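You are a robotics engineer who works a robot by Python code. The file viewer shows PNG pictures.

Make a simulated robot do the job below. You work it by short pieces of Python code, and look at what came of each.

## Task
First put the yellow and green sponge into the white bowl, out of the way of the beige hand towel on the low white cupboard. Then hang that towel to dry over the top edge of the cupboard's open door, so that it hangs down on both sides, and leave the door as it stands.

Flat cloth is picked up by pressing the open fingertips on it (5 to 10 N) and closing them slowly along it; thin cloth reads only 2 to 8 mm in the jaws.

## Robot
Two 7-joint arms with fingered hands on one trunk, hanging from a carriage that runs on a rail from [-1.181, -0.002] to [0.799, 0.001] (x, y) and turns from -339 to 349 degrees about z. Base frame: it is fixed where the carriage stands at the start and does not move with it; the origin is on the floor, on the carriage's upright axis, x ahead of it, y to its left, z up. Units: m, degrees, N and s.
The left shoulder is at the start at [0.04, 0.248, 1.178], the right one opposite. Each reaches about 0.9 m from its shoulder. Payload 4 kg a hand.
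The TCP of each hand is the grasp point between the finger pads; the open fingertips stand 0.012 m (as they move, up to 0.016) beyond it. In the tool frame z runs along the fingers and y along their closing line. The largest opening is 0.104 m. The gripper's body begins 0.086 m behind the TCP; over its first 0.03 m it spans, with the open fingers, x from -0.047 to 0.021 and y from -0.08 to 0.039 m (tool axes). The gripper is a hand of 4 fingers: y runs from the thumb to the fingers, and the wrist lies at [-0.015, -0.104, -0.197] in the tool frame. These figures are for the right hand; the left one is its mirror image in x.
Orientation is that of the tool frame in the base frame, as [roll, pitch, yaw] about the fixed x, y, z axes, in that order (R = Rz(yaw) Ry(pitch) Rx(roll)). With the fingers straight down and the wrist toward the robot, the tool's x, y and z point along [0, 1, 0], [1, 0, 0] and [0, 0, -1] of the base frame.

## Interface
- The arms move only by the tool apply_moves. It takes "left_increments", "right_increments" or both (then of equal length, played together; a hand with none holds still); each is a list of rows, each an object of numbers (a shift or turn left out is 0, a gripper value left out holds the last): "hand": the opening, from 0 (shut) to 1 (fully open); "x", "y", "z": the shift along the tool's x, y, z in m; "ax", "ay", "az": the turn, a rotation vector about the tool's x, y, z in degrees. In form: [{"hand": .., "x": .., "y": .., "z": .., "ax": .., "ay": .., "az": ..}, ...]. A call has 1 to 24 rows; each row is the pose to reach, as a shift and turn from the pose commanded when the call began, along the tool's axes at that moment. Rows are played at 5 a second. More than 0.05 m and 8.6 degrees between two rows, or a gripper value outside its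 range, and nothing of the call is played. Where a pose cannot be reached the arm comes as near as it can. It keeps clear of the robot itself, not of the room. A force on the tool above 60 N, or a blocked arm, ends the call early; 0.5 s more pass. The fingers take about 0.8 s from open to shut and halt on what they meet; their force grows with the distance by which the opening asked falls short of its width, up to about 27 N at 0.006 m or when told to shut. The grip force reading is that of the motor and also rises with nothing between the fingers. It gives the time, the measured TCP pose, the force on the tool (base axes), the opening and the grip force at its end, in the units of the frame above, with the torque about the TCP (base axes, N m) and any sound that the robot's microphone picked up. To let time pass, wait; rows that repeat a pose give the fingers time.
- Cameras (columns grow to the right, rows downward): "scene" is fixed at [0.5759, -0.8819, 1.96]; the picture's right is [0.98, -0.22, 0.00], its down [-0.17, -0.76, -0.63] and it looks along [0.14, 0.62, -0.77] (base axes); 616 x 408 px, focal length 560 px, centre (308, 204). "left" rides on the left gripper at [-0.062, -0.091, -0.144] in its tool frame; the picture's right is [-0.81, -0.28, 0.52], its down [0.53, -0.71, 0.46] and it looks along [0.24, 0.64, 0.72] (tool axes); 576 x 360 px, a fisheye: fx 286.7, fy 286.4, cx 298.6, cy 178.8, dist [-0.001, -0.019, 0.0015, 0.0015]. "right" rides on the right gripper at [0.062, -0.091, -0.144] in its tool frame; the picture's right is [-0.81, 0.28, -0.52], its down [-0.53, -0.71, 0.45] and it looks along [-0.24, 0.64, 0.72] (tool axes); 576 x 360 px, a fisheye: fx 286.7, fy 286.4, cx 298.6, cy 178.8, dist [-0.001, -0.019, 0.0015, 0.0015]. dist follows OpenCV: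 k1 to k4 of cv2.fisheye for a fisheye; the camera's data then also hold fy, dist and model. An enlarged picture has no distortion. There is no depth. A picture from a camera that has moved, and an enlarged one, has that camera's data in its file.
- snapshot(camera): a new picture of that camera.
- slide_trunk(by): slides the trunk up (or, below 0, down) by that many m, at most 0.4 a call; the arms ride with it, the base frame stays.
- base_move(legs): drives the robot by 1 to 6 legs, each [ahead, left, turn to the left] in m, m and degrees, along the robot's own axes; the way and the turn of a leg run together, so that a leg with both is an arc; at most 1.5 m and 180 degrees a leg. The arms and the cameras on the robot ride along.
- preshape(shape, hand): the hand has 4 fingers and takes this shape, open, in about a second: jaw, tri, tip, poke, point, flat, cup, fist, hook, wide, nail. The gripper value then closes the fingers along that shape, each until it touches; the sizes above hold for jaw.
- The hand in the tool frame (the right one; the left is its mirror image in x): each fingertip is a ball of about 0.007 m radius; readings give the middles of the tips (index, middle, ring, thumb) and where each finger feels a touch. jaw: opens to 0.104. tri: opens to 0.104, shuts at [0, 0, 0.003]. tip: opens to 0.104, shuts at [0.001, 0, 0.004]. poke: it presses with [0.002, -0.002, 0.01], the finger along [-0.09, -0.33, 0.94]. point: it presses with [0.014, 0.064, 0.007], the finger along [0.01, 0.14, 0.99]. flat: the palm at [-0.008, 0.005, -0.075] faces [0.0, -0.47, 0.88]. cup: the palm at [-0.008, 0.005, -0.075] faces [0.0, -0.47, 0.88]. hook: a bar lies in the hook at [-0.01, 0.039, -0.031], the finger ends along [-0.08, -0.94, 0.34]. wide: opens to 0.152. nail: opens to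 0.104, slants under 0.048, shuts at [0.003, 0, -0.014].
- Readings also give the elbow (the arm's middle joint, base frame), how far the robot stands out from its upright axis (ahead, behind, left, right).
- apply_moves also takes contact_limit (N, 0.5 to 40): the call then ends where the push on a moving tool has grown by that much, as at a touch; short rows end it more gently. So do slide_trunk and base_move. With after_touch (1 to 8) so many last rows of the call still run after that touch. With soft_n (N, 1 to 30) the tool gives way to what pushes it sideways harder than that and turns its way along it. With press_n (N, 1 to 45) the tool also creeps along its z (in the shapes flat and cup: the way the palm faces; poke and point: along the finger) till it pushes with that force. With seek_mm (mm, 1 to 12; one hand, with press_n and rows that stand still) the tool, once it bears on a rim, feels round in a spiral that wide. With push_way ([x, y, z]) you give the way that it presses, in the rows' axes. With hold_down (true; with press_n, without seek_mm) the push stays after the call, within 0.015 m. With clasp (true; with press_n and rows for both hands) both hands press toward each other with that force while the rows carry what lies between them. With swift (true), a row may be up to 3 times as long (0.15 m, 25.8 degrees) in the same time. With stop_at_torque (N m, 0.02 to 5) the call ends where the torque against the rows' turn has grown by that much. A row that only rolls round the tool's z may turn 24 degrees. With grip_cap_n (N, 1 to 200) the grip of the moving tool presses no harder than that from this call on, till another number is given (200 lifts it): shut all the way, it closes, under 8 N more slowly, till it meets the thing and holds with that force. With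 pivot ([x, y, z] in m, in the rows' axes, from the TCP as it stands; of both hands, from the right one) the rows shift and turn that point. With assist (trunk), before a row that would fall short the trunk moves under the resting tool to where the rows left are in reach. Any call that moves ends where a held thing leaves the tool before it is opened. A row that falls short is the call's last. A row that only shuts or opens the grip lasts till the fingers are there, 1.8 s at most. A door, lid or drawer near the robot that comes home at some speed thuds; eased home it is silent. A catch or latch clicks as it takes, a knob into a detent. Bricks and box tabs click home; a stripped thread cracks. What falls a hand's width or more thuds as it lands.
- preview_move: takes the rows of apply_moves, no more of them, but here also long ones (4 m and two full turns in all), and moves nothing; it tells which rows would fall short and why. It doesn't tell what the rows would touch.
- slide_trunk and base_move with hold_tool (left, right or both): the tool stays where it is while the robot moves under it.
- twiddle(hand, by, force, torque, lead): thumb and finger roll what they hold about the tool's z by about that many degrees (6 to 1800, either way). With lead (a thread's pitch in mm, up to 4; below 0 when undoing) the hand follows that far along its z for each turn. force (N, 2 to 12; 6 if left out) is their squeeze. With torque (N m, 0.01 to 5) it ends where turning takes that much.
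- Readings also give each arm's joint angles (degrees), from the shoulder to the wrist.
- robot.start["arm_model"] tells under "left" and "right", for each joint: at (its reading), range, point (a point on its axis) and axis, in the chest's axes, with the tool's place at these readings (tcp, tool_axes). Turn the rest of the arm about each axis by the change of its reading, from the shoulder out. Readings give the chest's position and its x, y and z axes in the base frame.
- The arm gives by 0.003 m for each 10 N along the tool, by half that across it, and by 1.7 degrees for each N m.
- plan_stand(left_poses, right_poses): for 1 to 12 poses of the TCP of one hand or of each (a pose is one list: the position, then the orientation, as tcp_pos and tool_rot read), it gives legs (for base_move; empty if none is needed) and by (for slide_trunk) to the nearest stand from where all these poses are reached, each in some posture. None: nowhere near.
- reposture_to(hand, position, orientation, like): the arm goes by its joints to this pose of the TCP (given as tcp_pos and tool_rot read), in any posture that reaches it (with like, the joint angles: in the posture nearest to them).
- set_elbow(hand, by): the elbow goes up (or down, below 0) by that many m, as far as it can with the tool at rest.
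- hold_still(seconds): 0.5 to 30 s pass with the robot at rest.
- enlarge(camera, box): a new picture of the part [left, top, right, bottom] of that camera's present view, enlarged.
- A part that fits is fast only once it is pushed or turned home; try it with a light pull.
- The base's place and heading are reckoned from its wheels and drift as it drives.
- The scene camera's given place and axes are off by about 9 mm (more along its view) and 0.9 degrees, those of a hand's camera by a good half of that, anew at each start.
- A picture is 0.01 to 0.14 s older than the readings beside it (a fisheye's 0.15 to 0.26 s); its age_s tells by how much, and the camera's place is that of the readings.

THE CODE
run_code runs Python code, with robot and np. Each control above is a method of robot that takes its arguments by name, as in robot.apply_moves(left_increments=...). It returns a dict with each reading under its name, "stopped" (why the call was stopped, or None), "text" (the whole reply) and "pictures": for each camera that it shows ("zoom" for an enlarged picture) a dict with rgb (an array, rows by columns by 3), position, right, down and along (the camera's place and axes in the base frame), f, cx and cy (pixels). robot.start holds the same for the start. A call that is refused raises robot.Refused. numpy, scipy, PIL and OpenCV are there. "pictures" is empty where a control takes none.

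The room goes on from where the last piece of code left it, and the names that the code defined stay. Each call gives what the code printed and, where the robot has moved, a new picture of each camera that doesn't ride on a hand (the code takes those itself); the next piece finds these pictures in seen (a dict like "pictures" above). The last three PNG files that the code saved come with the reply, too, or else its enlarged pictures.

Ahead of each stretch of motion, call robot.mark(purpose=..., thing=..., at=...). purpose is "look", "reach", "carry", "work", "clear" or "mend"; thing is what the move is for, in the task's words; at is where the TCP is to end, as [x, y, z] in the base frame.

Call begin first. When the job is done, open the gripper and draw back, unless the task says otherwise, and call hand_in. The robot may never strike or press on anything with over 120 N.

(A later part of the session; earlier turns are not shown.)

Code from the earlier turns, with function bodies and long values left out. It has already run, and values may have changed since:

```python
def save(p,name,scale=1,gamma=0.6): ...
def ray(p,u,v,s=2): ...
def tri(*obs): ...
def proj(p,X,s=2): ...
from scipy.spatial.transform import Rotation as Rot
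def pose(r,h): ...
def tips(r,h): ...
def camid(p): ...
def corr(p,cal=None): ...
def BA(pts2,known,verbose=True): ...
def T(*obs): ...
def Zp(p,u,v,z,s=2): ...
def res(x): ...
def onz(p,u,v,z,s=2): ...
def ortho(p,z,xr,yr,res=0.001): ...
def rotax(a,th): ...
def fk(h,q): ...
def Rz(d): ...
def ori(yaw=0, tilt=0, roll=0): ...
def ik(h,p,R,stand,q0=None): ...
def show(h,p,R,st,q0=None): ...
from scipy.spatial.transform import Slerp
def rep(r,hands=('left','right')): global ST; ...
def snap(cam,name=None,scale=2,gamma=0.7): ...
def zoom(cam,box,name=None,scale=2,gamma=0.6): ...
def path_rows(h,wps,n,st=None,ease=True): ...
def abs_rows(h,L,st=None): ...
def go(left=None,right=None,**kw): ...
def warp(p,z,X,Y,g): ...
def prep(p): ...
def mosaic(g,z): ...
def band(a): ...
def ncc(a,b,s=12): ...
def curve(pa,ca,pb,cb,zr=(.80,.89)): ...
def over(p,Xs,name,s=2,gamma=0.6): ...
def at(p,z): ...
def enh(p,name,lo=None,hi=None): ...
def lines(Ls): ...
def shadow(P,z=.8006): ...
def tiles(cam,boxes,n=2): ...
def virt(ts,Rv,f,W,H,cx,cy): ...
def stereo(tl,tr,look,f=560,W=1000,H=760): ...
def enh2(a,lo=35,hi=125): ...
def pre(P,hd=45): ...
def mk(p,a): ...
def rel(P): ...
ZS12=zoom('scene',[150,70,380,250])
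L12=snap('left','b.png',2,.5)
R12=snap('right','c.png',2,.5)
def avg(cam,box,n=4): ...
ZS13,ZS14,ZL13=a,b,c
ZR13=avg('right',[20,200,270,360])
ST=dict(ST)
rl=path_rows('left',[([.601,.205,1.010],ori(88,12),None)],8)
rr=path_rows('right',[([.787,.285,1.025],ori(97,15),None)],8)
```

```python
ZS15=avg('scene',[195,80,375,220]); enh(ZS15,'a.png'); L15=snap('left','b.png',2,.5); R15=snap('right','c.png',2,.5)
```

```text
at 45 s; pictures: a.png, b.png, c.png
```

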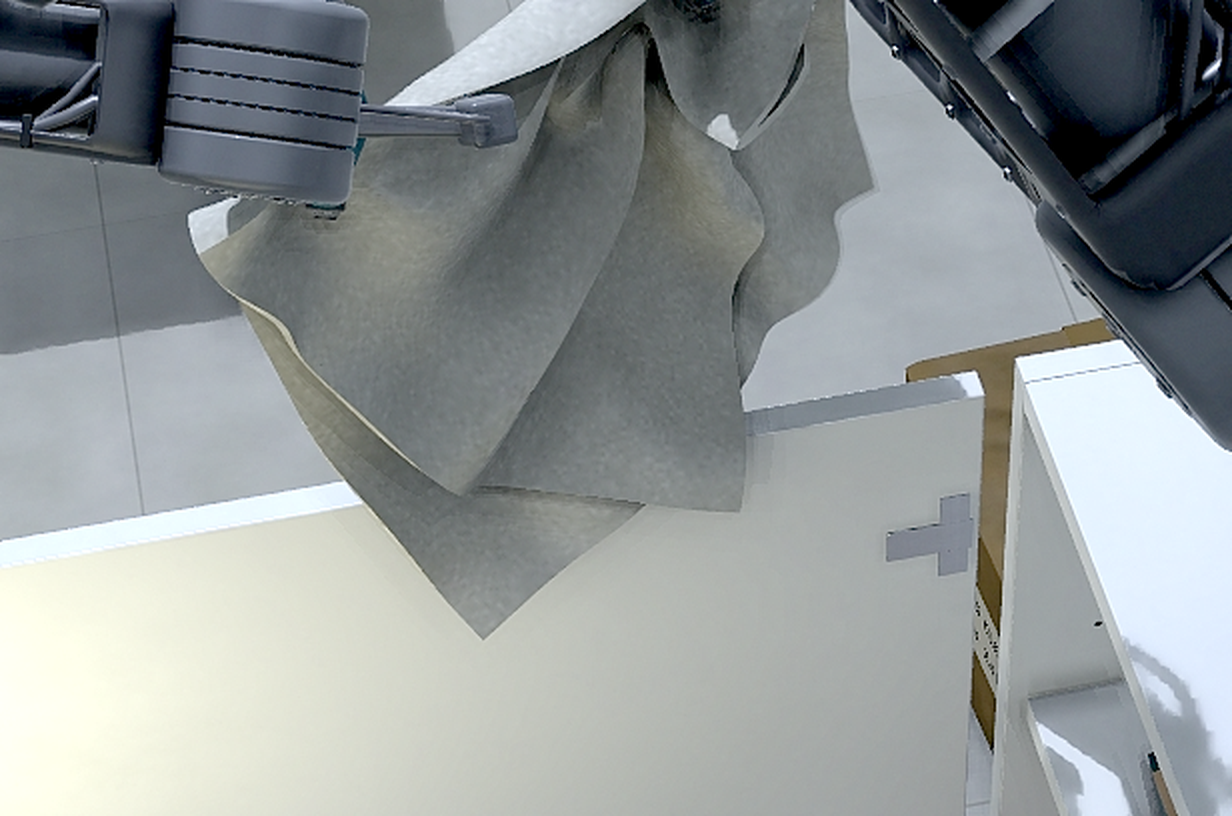

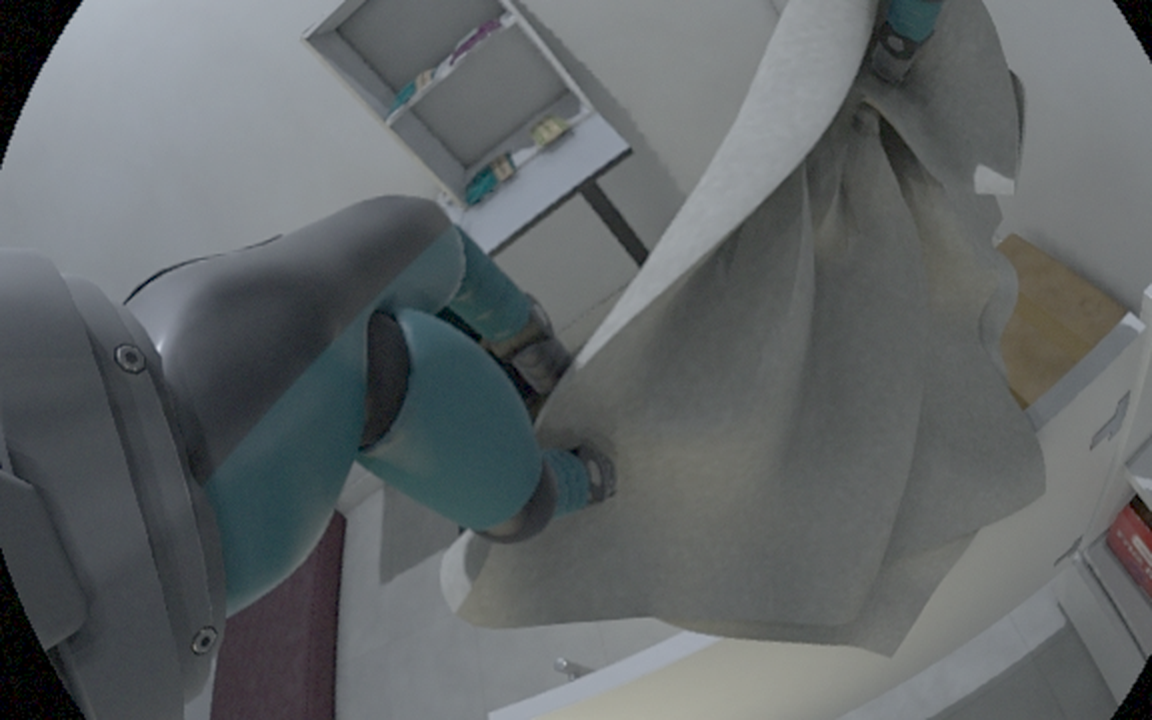

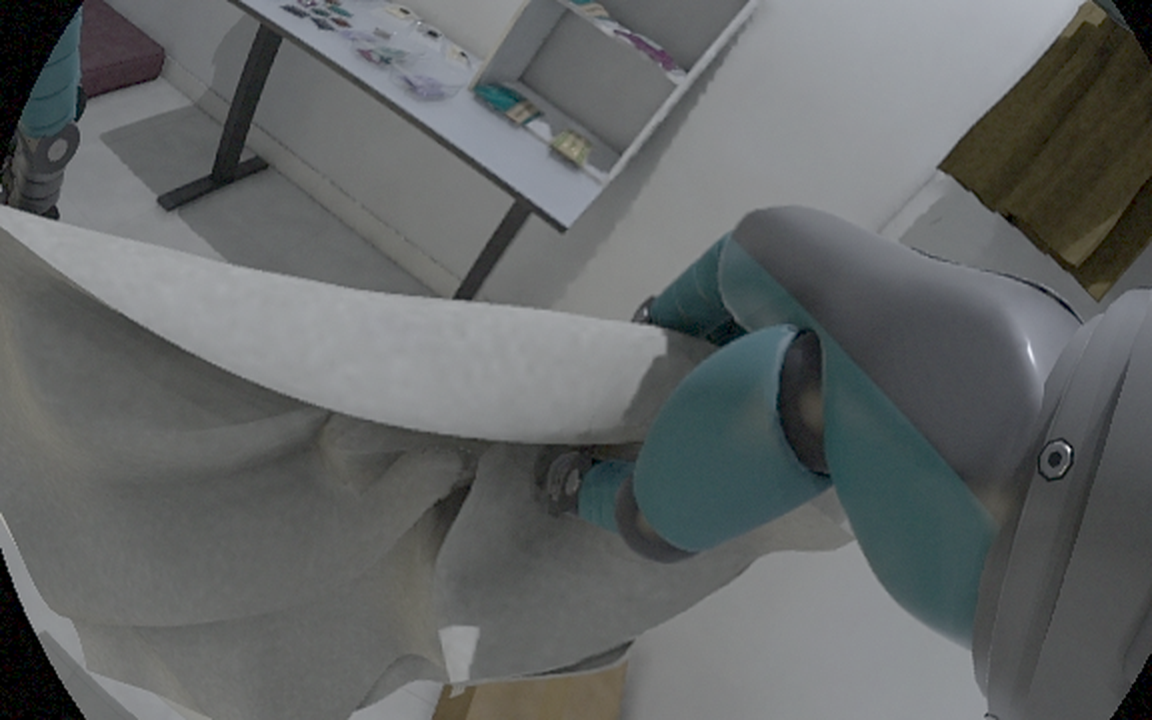

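```python
for nm,o in {'BR':[(ZS15,876,190),(L15,996,195)],'near corner':[(ZS15,741,512),(L15,1045,492)],'BL':[(ZS15,484,639),(L15,893,657)],'bulge':[(ZS15,462,495),(L15,852,622)],'hinge':[(ZS15,983,396),(L15,1146,325)]}.items(): print(nm,*T(*o))
print('door free',Zp(L15,489,712,.798).round(4))
ZD=avg('scene',[145,160,205,200]); enh(ZD,'a.png'); print(proj(corr(ZD),[.36,.2146,.7975]),proj(corr(ZD),[.3601,.2297,.7995]))
```

```text
BR [0.8823 0.348  0.8326] [0.0095, 0.0095]
near corner [0.7736 0.1862 0.7734] [0.0015, 0.0015]
BL [0.639  0.1607 0.7445] [0.001, 0.001]
bulge [0.6359 0.1671 0.8426] [0.0035, 0.0035]
hinge [0.9043 0.2145 0.7954] [0.0005, 0.0005]
door free [0.3592 0.2305 0.798 ]
[270.7722099  424.02822176] [262.74116636 333.36455891]
at 45 s; pictures: a.png
```

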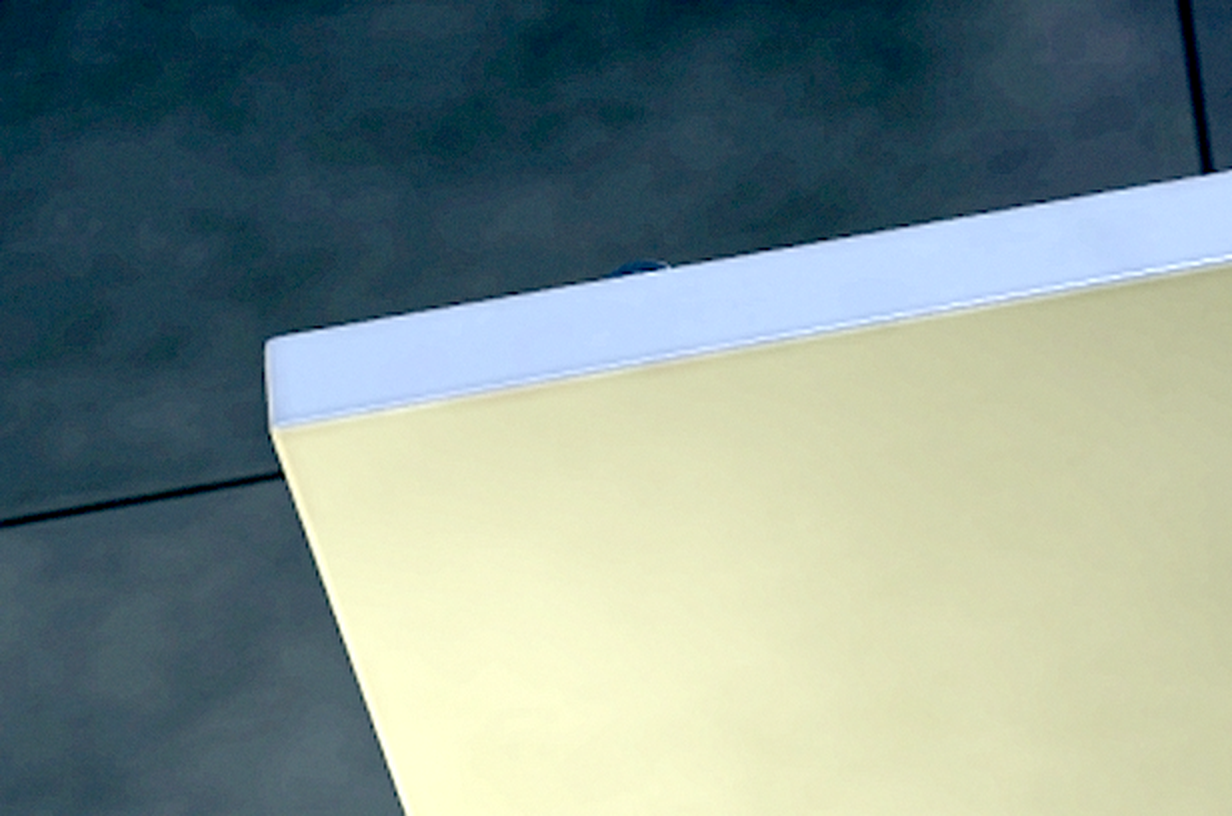

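```python
pL,RL=pose(ST,'left'); pR,RR=pose(ST,'right')
n=13; t=np.arange(1,n+1)/n
def sm(t,a,b): u=np.clip((t-a)/(b-a),0,1); return u*u*(3-2*u)
def lerpR(A,B,u): return Slerp([0,1],Rot.from_matrix([A,B]))(u).as_matrix()
eR=np.array([.787,.240,.980]); eL=np.array([.616,.268,1.083])
RLe=ori(84,12,10); RRe=ori(90,12,10)
LR=[(pR+(eR-pR)*sm(u,0,.55),lerpR(RR,RRe,sm(u,0,.8)),None) for u in t]
LL=[(pL+(eL-pL)*np.array([sm(u,.1,.8),sm(u,.45,1),sm(u,.15,.8)]),lerpR(RL,RLe,sm(u,0,.9)),None) for u in t]
print([round(float(np.linalg.norm(a[0]-b[0])),3) for a,b in zip(LL,LR)])
rl,rr=abs_rows('left',LL),abs_rows('right',LR)
pv=robot.preview_move(left_increments=rl,right_increments=rr)['text']; print(pv)
if 'every row is in reach' in pv:
    robot.mark(purpose='carry',thing='beige hand towel',at=list(map(float,eL)))
    r=go(left=rl,right=rr)
```

```text
[0.205, 0.202, 0.197, 0.194, 0.192, 0.193, 0.195, 0.196, 0.198, 0.199, 0.2, 0.201, 0.202]
every row is in reach
left fingertips at the last pose, as now bent (base frame): [[0.622, 0.278, 1.08], [0.606, 0.277, 1.082], [0.589, 0.274, 1.088], [0.615, 0.26, 1.08]]
right fingertips at the last pose, as now bent (base frame): [[0.779, 0.256, 0.981], [0.797, 0.255, 0.978], [0.813, 0.251, 0.978], [0.779, 0.235, 0.979]]
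t 47.4 stopped None base [0.4864, 0.0019, 44.9] chest [0.4841, -0.0, 1.5571]
  left [0.6157, 0.2684, 1.0833] [167.7, -9.4, 176.5] F [-0.2, -1.1, -0.7] gap 0.0055 grip 19.7 q [-10.5, 12.2, -57.5, 113.6, -52.7, -108.4, 83.1] el [0.2766, 0.2072, 1.2375]
  right [0.7852, 0.2402, 0.9814] [167.8, -9.5, -177.8] F [0.5, 0.2, -0.4] gap 0.0103 grip 20.0 q [13.3, 37.8, -62.5, 95.3, 35.5, -19.7, 6.9] el [0.8648, -0.2203, 1.297]
at 47 s; pictures: scene
```

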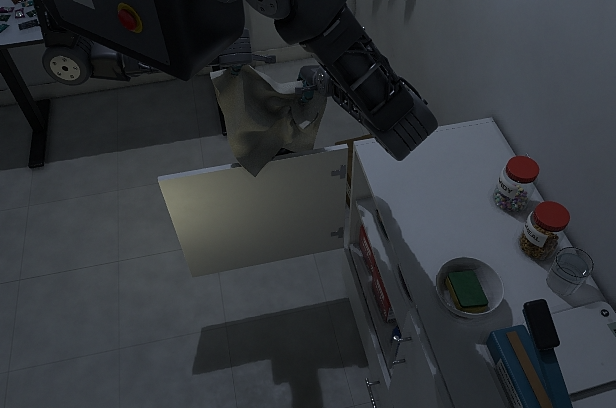

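```python
ZS16=avg('scene',[185,55,385,215]); enh(ZS16,'a.png'); L16=snap('left','b.png',2,.5); R16=snap('right','c.png',2,.5)
```

```text
at 48 s; pictures: a.png, b.png, c.png
```

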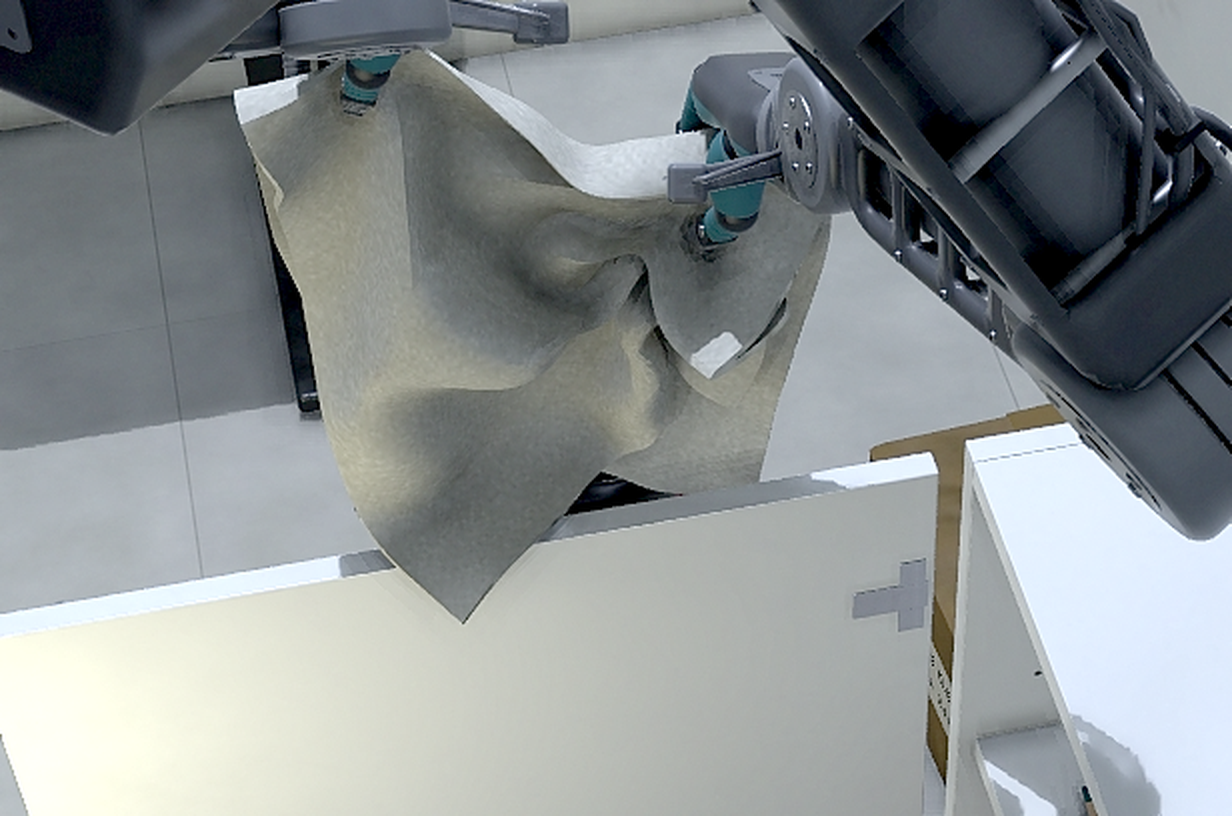

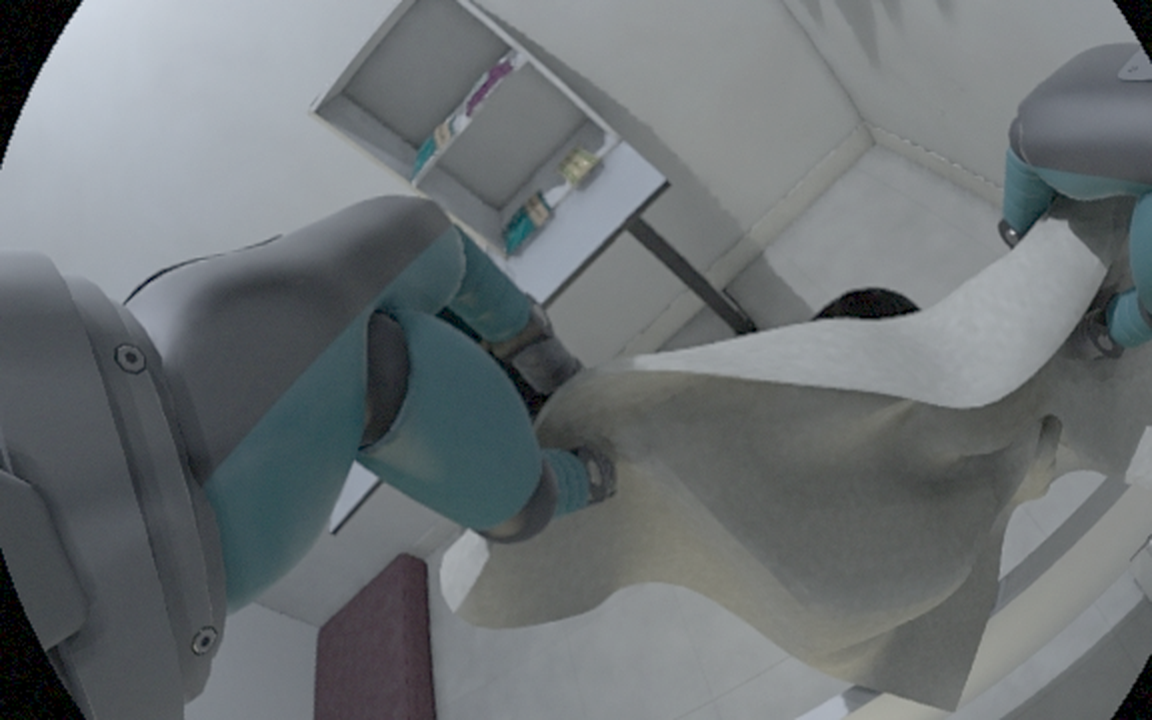

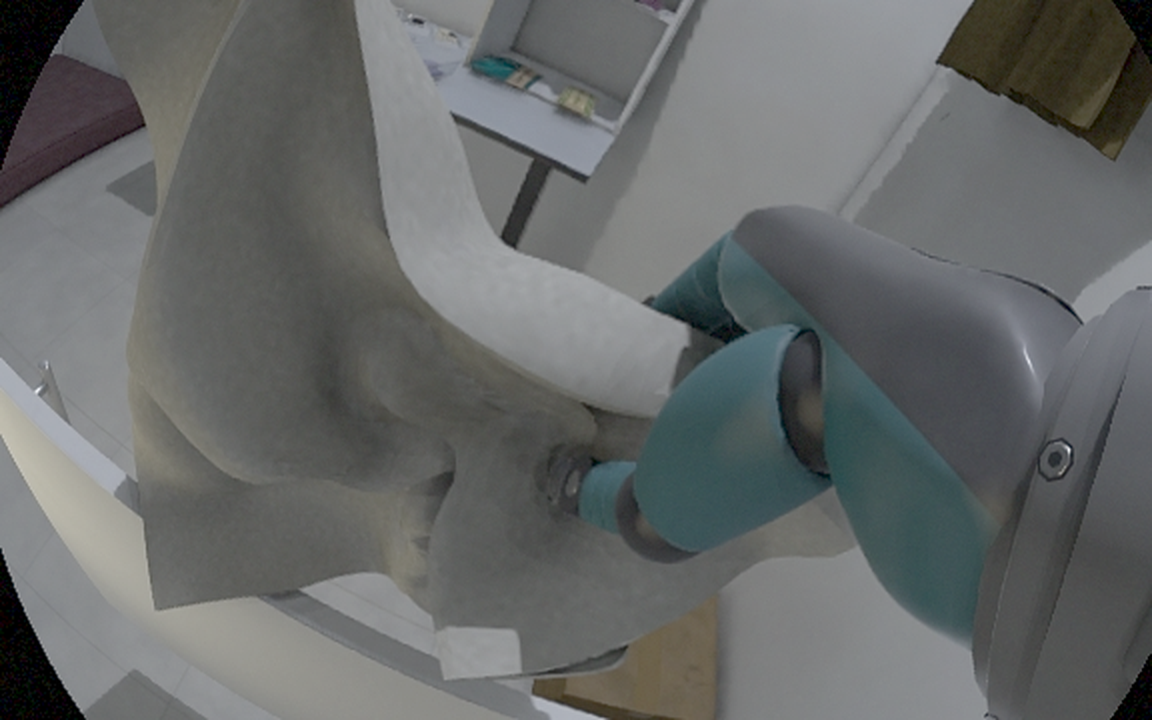

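```python
for nm,o in {'near corner':[(ZS16,463,623),(L16,957,711),(R16,157,609)],'near hem':[(ZS16,604,470),(R16,370,573),(L16,1010,520)],'hem r':[(ZS16,655,443),(R16,425,608),(L16,1045,493)],'flap':[(ZS16,710,379),(R16,446,680)],'left bend':[(ZS16,340,480),(R16,130,380),(L16,815,668)]}.items(): print(nm,*T(*o))
a=avg('right',[30,150,260,350]); enh(a,'a.png'); b=avg('scene',[230,115,330,185]); enh(b,'b.png'); c=avg('left',[380,180,576,360]); enh(c,'c.png')
ZR17,ZS17,ZL17=a,b,c
```

```text
near corner [0.6253 0.174  0.7863] [0.0007, 0.0015, 0.0021]
near hem [0.7228 0.2604 0.7961] [0.0022, 0.0033, 0.0013]
hem r [0.7533 0.2487 0.8201] [0.0046, 0.01, 0.0058]
flap [0.771  0.1754 0.937 ] [0.0021, 0.0021]
left bend [0.5707 0.2426 0.8564] [0.0095, 0.0115, 0.0027]
at 48 s; pictures: a.png, b.png, c.png
```

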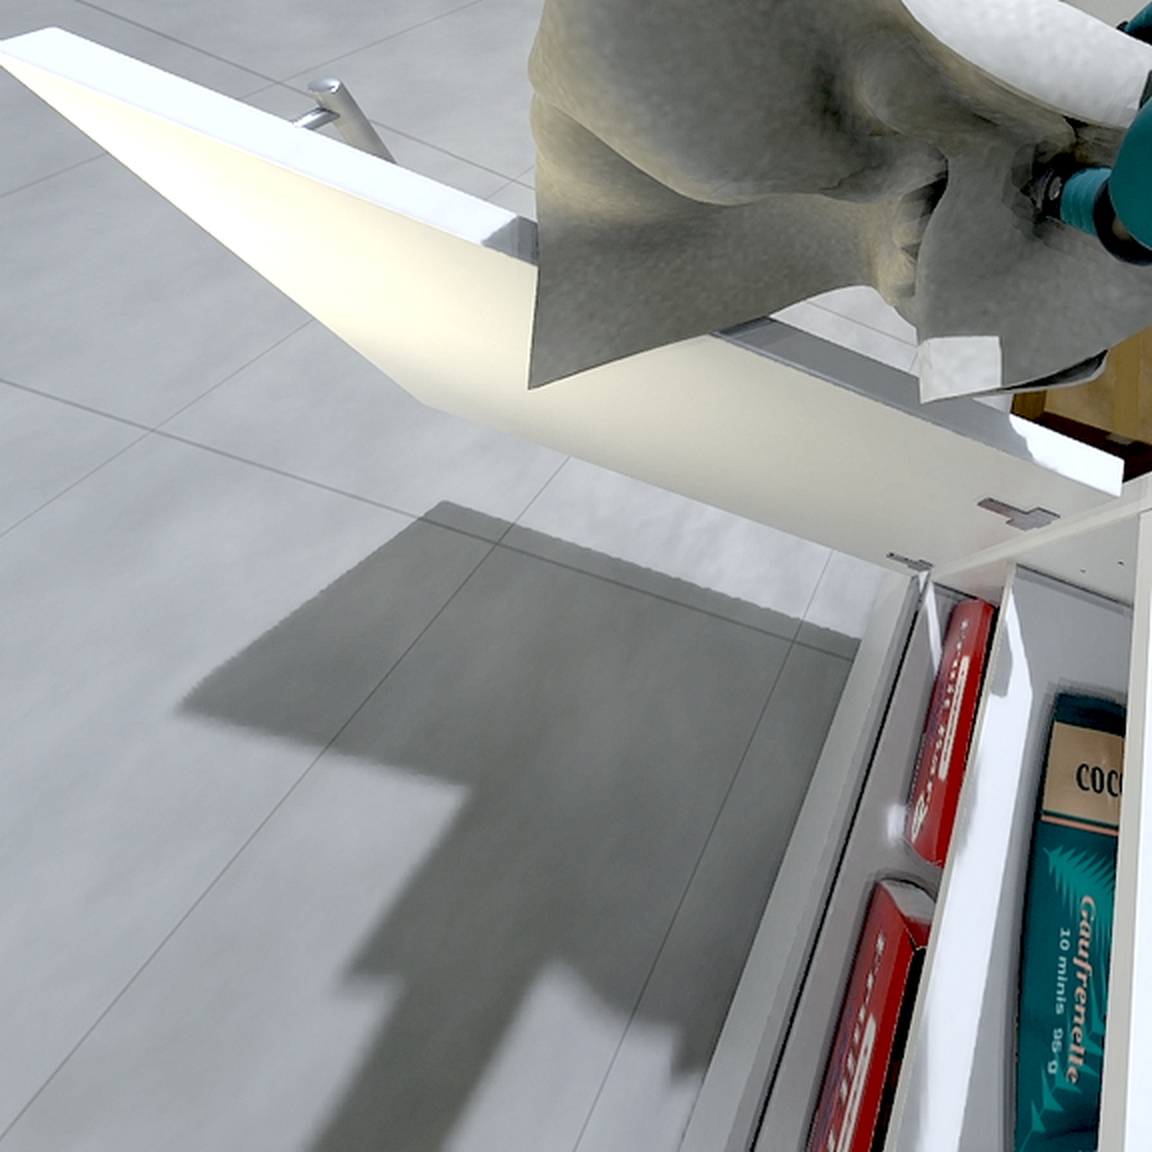

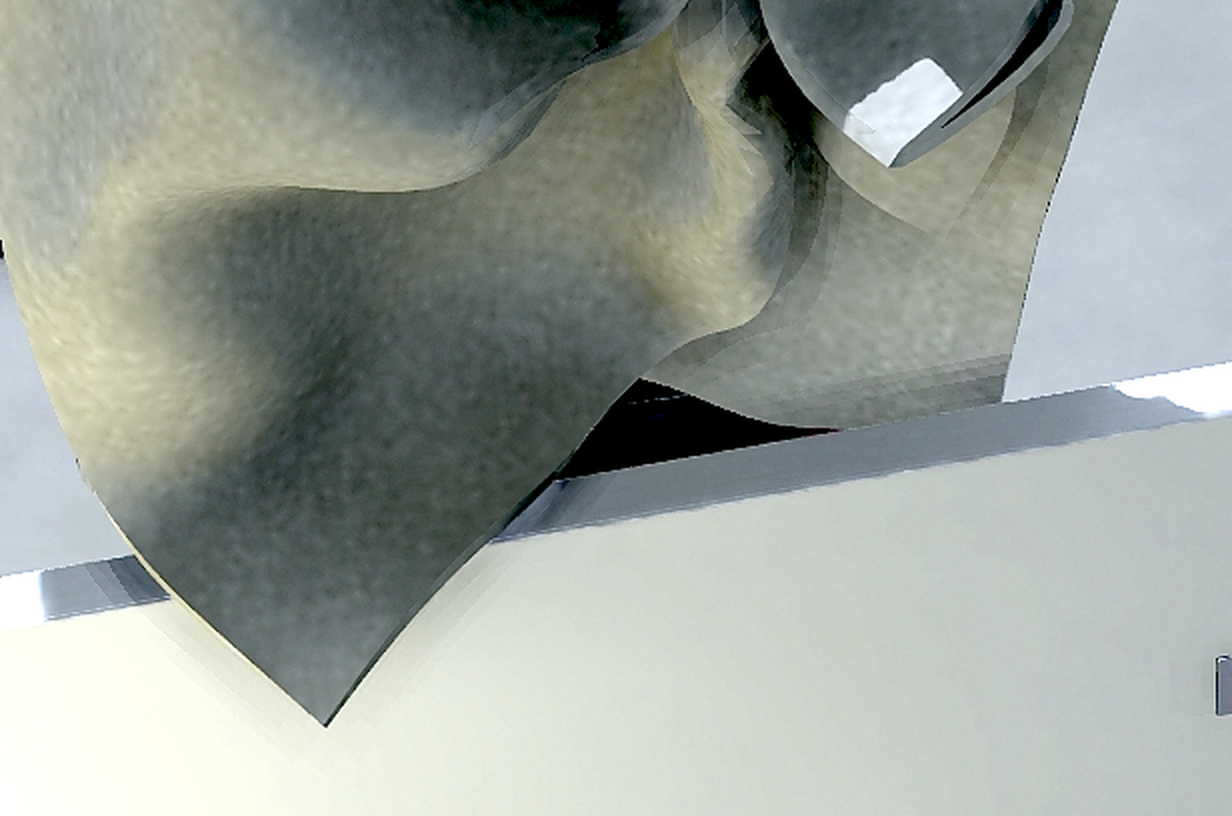

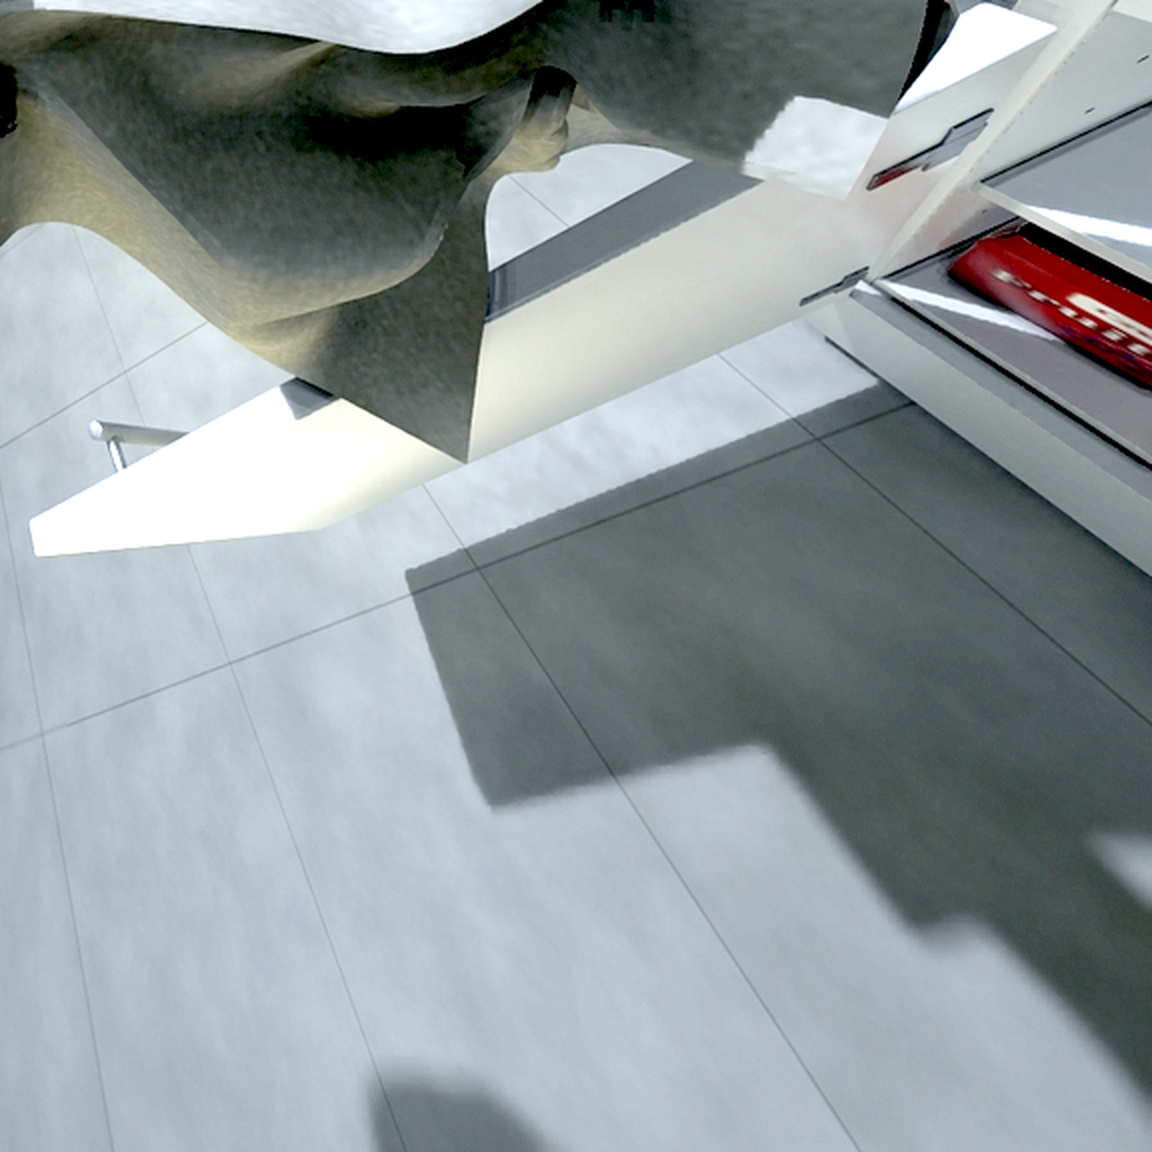

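```python
print('far hem'); curve(ZS17,[(645,380),(700,400),(760,420),(830,430)],ZL17,[(530,175),(565,155),(600,145),(640,145),(690,157),(750,172)],zr=(.72,.88))
print('near hem'); curve(ZS17,[(380,660),(440,590),(500,535),(560,470),(610,410),(660,365),(720,332),(765,305)],ZL17,[(467,462),(480,360),(488,280),(487,210),(500,180),(530,172),(560,160),(568,130)],zr=(.72,.88))
print('near hem R'); curve(ZS17,[(380,660),(440,590),(500,535),(560,470),(610,410),(660,365),(720,332),(765,305)],ZR17,[(529,388),(620,358),(720,330),(800,302),(860,286),(885,298),(915,325)],zr=(.72,.88))
print('left edge'); curve(ZS17,[(250,660),(175,595),(100,500),(50,400),(15,290)],ZL17,[(467,462),(400,428),(335,395),(280,362),(230,335),(170,295),(110,250),(55,222),(0,242)],zr=(.72,.95))
print('BL?',[Zp(ZS17,78,465,z).round(3) for z in(.79,.81,.83)])
```

```text
far hem
    (645, 380) [0.7192 0.2507 0.806 ] 41.2
    (700, 400) [0.7336 0.2582 0.788 ] 16.5
    (760, 420) [0.7496 0.2666 0.7685] 0.2
    (830, 430) [0.7679 0.269  0.758 ] 0.1
near hem
    (380, 660) [0.6415 0.1906 0.788 ] 0.1
    (440, 590) [0.659  0.2038 0.7945] 0.3
    (500, 535) [0.6763 0.2184 0.7945] 0.3
    (560, 470) [0.6944 0.2351 0.796 ] 0.1
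    (610, 410) [0.7099 0.2509 0.7975] 0.2
    (660, 365) [0.7246 0.2608 0.8   ] 0.4
    (720, 332) [0.7392 0.2537 0.815 ] 0.2
    (765, 305) [0.7499 0.2478 0.8275] 0.4
near hem R
    (380, 660) [0.6406 0.1768 0.803 ] 0.0
    (440, 590) [0.6579 0.1889 0.8105] 0.2
    (500, 535) [0.675  0.2033 0.8105] 0.1
    (560, 470) [0.6926 0.2183 0.8135] 0.2
    (610, 410) [0.7077 0.2319 0.817 ] 0.2
    (660, 365) [0.7229 0.2475 0.8135] 0.2
    (720, 332) [0.739  0.2522 0.8165] 0.2
    (765, 305) [0.7492 0.2434 0.832 ] 0.1
left edge
    (250, 660) [0.6105 0.1911 0.7955] 0.1
    (175, 595) [0.5958 0.2084 0.804 ] 0.3
    (100, 500) [0.5822 0.228  0.8205] 0.2
    (50, 400) [0.5749 0.2401 0.8445] 0.1
    (15, 290) [0.5715 0.2485 0.874 ] 0.4
BL? [array([0.579, 0.271, 0.79 ]), array([0.579, 0.251, 0.81 ]), array([0.579, 0.231, 0.83 ])]
at 48 s; pictures: none, as the robot has not moved
```

```python
pL,RL=pose(ST,'left'); pR,RR=pose(ST,'right')
n=10; t=np.arange(1,n+1)/n
eR=np.array([.793,.172,.975]); eL=np.array([.603,.188,1.025])
RLe=ori(84,12,3); RRe=ori(86,12,3)
LR=[(pR+(eR-pR)*np.array([sm(u,0,1),sm(u,0,.9),sm(u,.6,1)]),lerpR(RR,RRe,sm(u,0,1)),None) for u in t]
LL=[(pL+(eL-pL)*np.array([sm(u,0,1),sm(u,0,1),sm(u,0,1)]),lerpR(RL,RLe,sm(u,0,1)),None) for u in t]
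print([round(float(np.linalg.norm(a[0]-b[0])),3) for a,b in zip(LL,LR)])
rl,rr=abs_rows('left',LL),abs_rows('right',LR)
pv=robot.preview_move(left_increments=rl,right_increments=rr)['text']; print(pv)
if 'every row is in reach' in pv:
    robot.mark(purpose='carry',thing='beige hand towel',at=list(map(float,eR)))
    r=go(left=rl,right=rr)
```

```text
[0.199, 0.199, 0.198, 0.197, 0.196, 0.196, 0.196, 0.196, 0.197, 0.197]
every row is in reach
left fingertips at the last pose, as now bent (base frame): [[0.609, 0.197, 1.023], [0.593, 0.197, 1.023], [0.576, 0.195, 1.026], [0.602, 0.179, 1.022]]
right fingertips at the last pose, as now bent (base frame): [[0.787, 0.189, 0.974], [0.805, 0.184, 0.973], [0.822, 0.18, 0.974], [0.787, 0.167, 0.972]]
t 50.8 stopped None base [0.4864, 0.0019, 44.9] chest [0.4843, -0.0001, 1.5574]
  left [0.6038, 0.1883, 1.0248] [168.3, -3.1, 174.5] F [-0.1, -0.9, -0.2] gap 0.0055 grip 19.7 q [-16.2, 10.9, -64.7, 104.3, -57.1, -101.5, 99.5] el [0.2579, 0.1757, 1.2439]
  right [0.7924, 0.1734, 0.9748] [168.0, -3.2, 176.6] F [-0.4, 0.7, -1.0] gap 0.0092 grip 20.3 q [-6.9, 39.9, -46.9, 104.0, 14.4, -20.8, 13.5] el [0.8139, -0.293, 1.2942]
at 51 s; pictures: scene
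```

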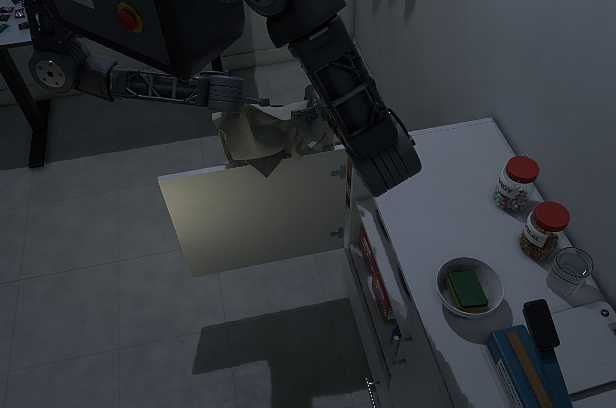

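```python
ZS18=avg('scene',[185,75,385,225]); enh(ZS18,'a.png'); L18=snap('left','b.png',2,.5); R18=snap('right','c.png',2,.5)
```

```text
at 52 s; pictures: a.png, b.png, c.png
```

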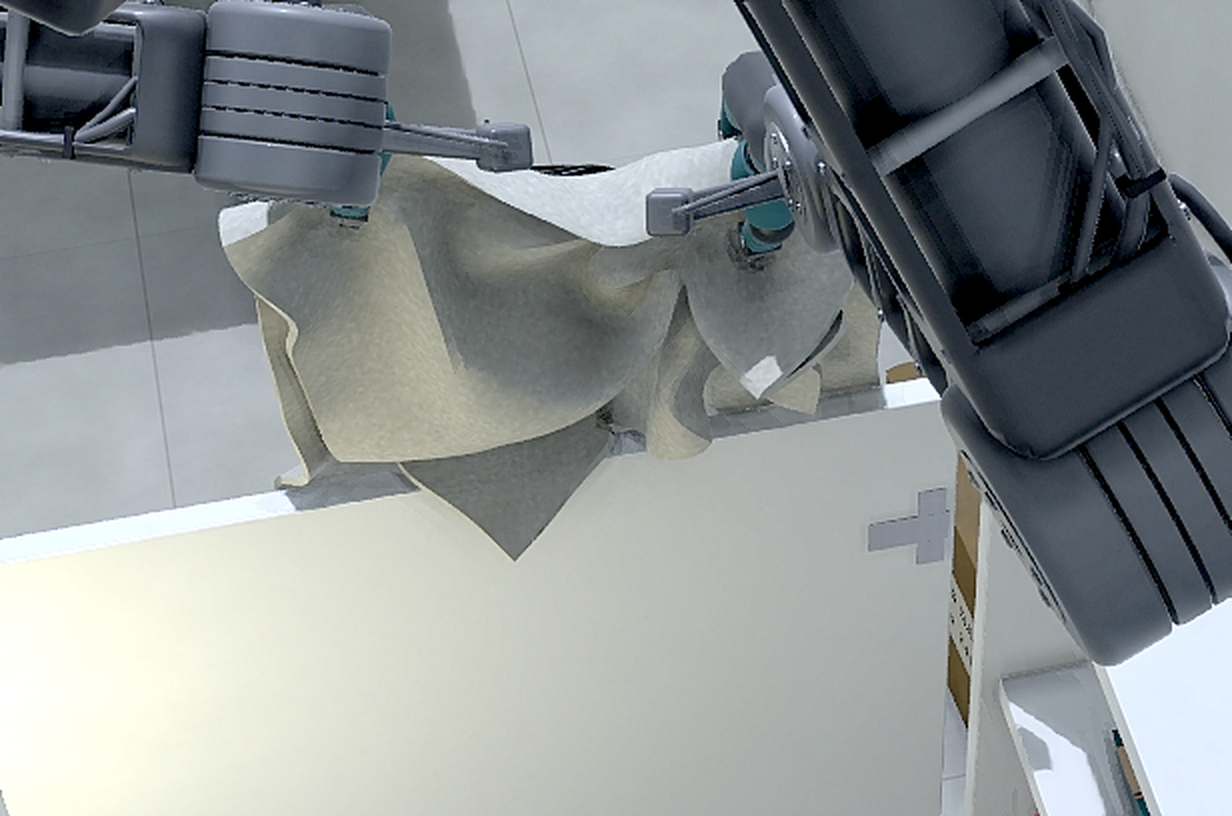

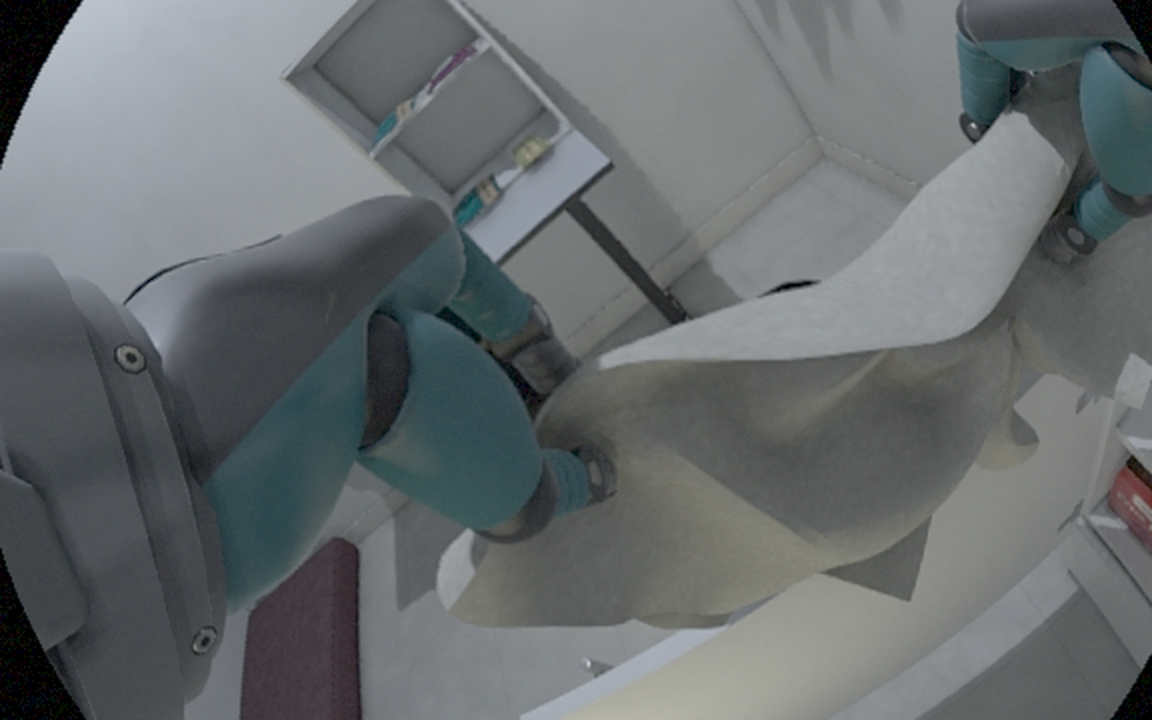

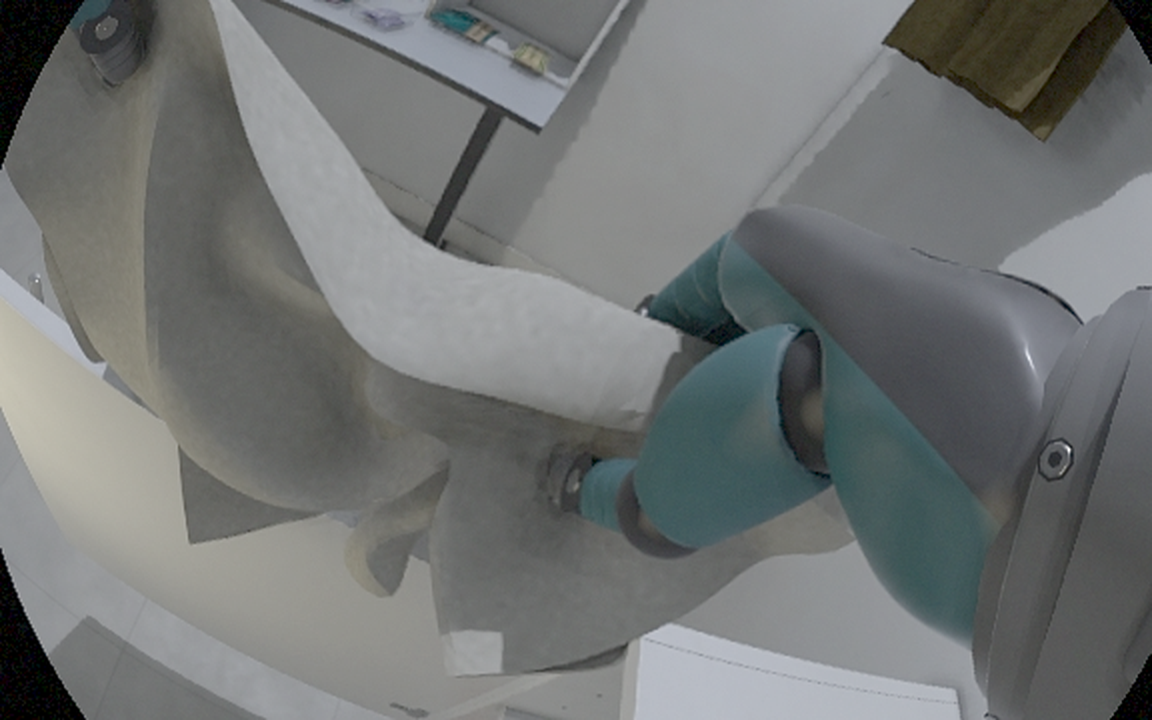

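```python
for nm,o in {'near corner':[(ZS18,515,560),(L18,910,602),(R18,190,544)],'hem loop':[(ZS18,680,458),(L18,1005,470),(R18,378,594)],'left kink':[(ZS18,330,458),(L18,735,612)]}.items(): print(nm,*T(*o))
ZS19=avg('scene',[222,128,322,190]); enh(ZS19,'a.png'); ZR19=avg('right',[0,110,230,320]); enh(ZR19,'b.png'); ZL19=avg('left',[290,210,480,350]); enh(ZL19,'c.png')
```

```text
near corner [0.6556 0.1572 0.7931] [0.0009, 0.0017, 0.0025]
hem loop [0.7493 0.1724 0.8265] [0.0046, 0.0083, 0.0118]
left kink [0.5726 0.1959 0.8509] [0.0002, 0.0002]
at 52 s; pictures: a.png, b.png, c.png
```

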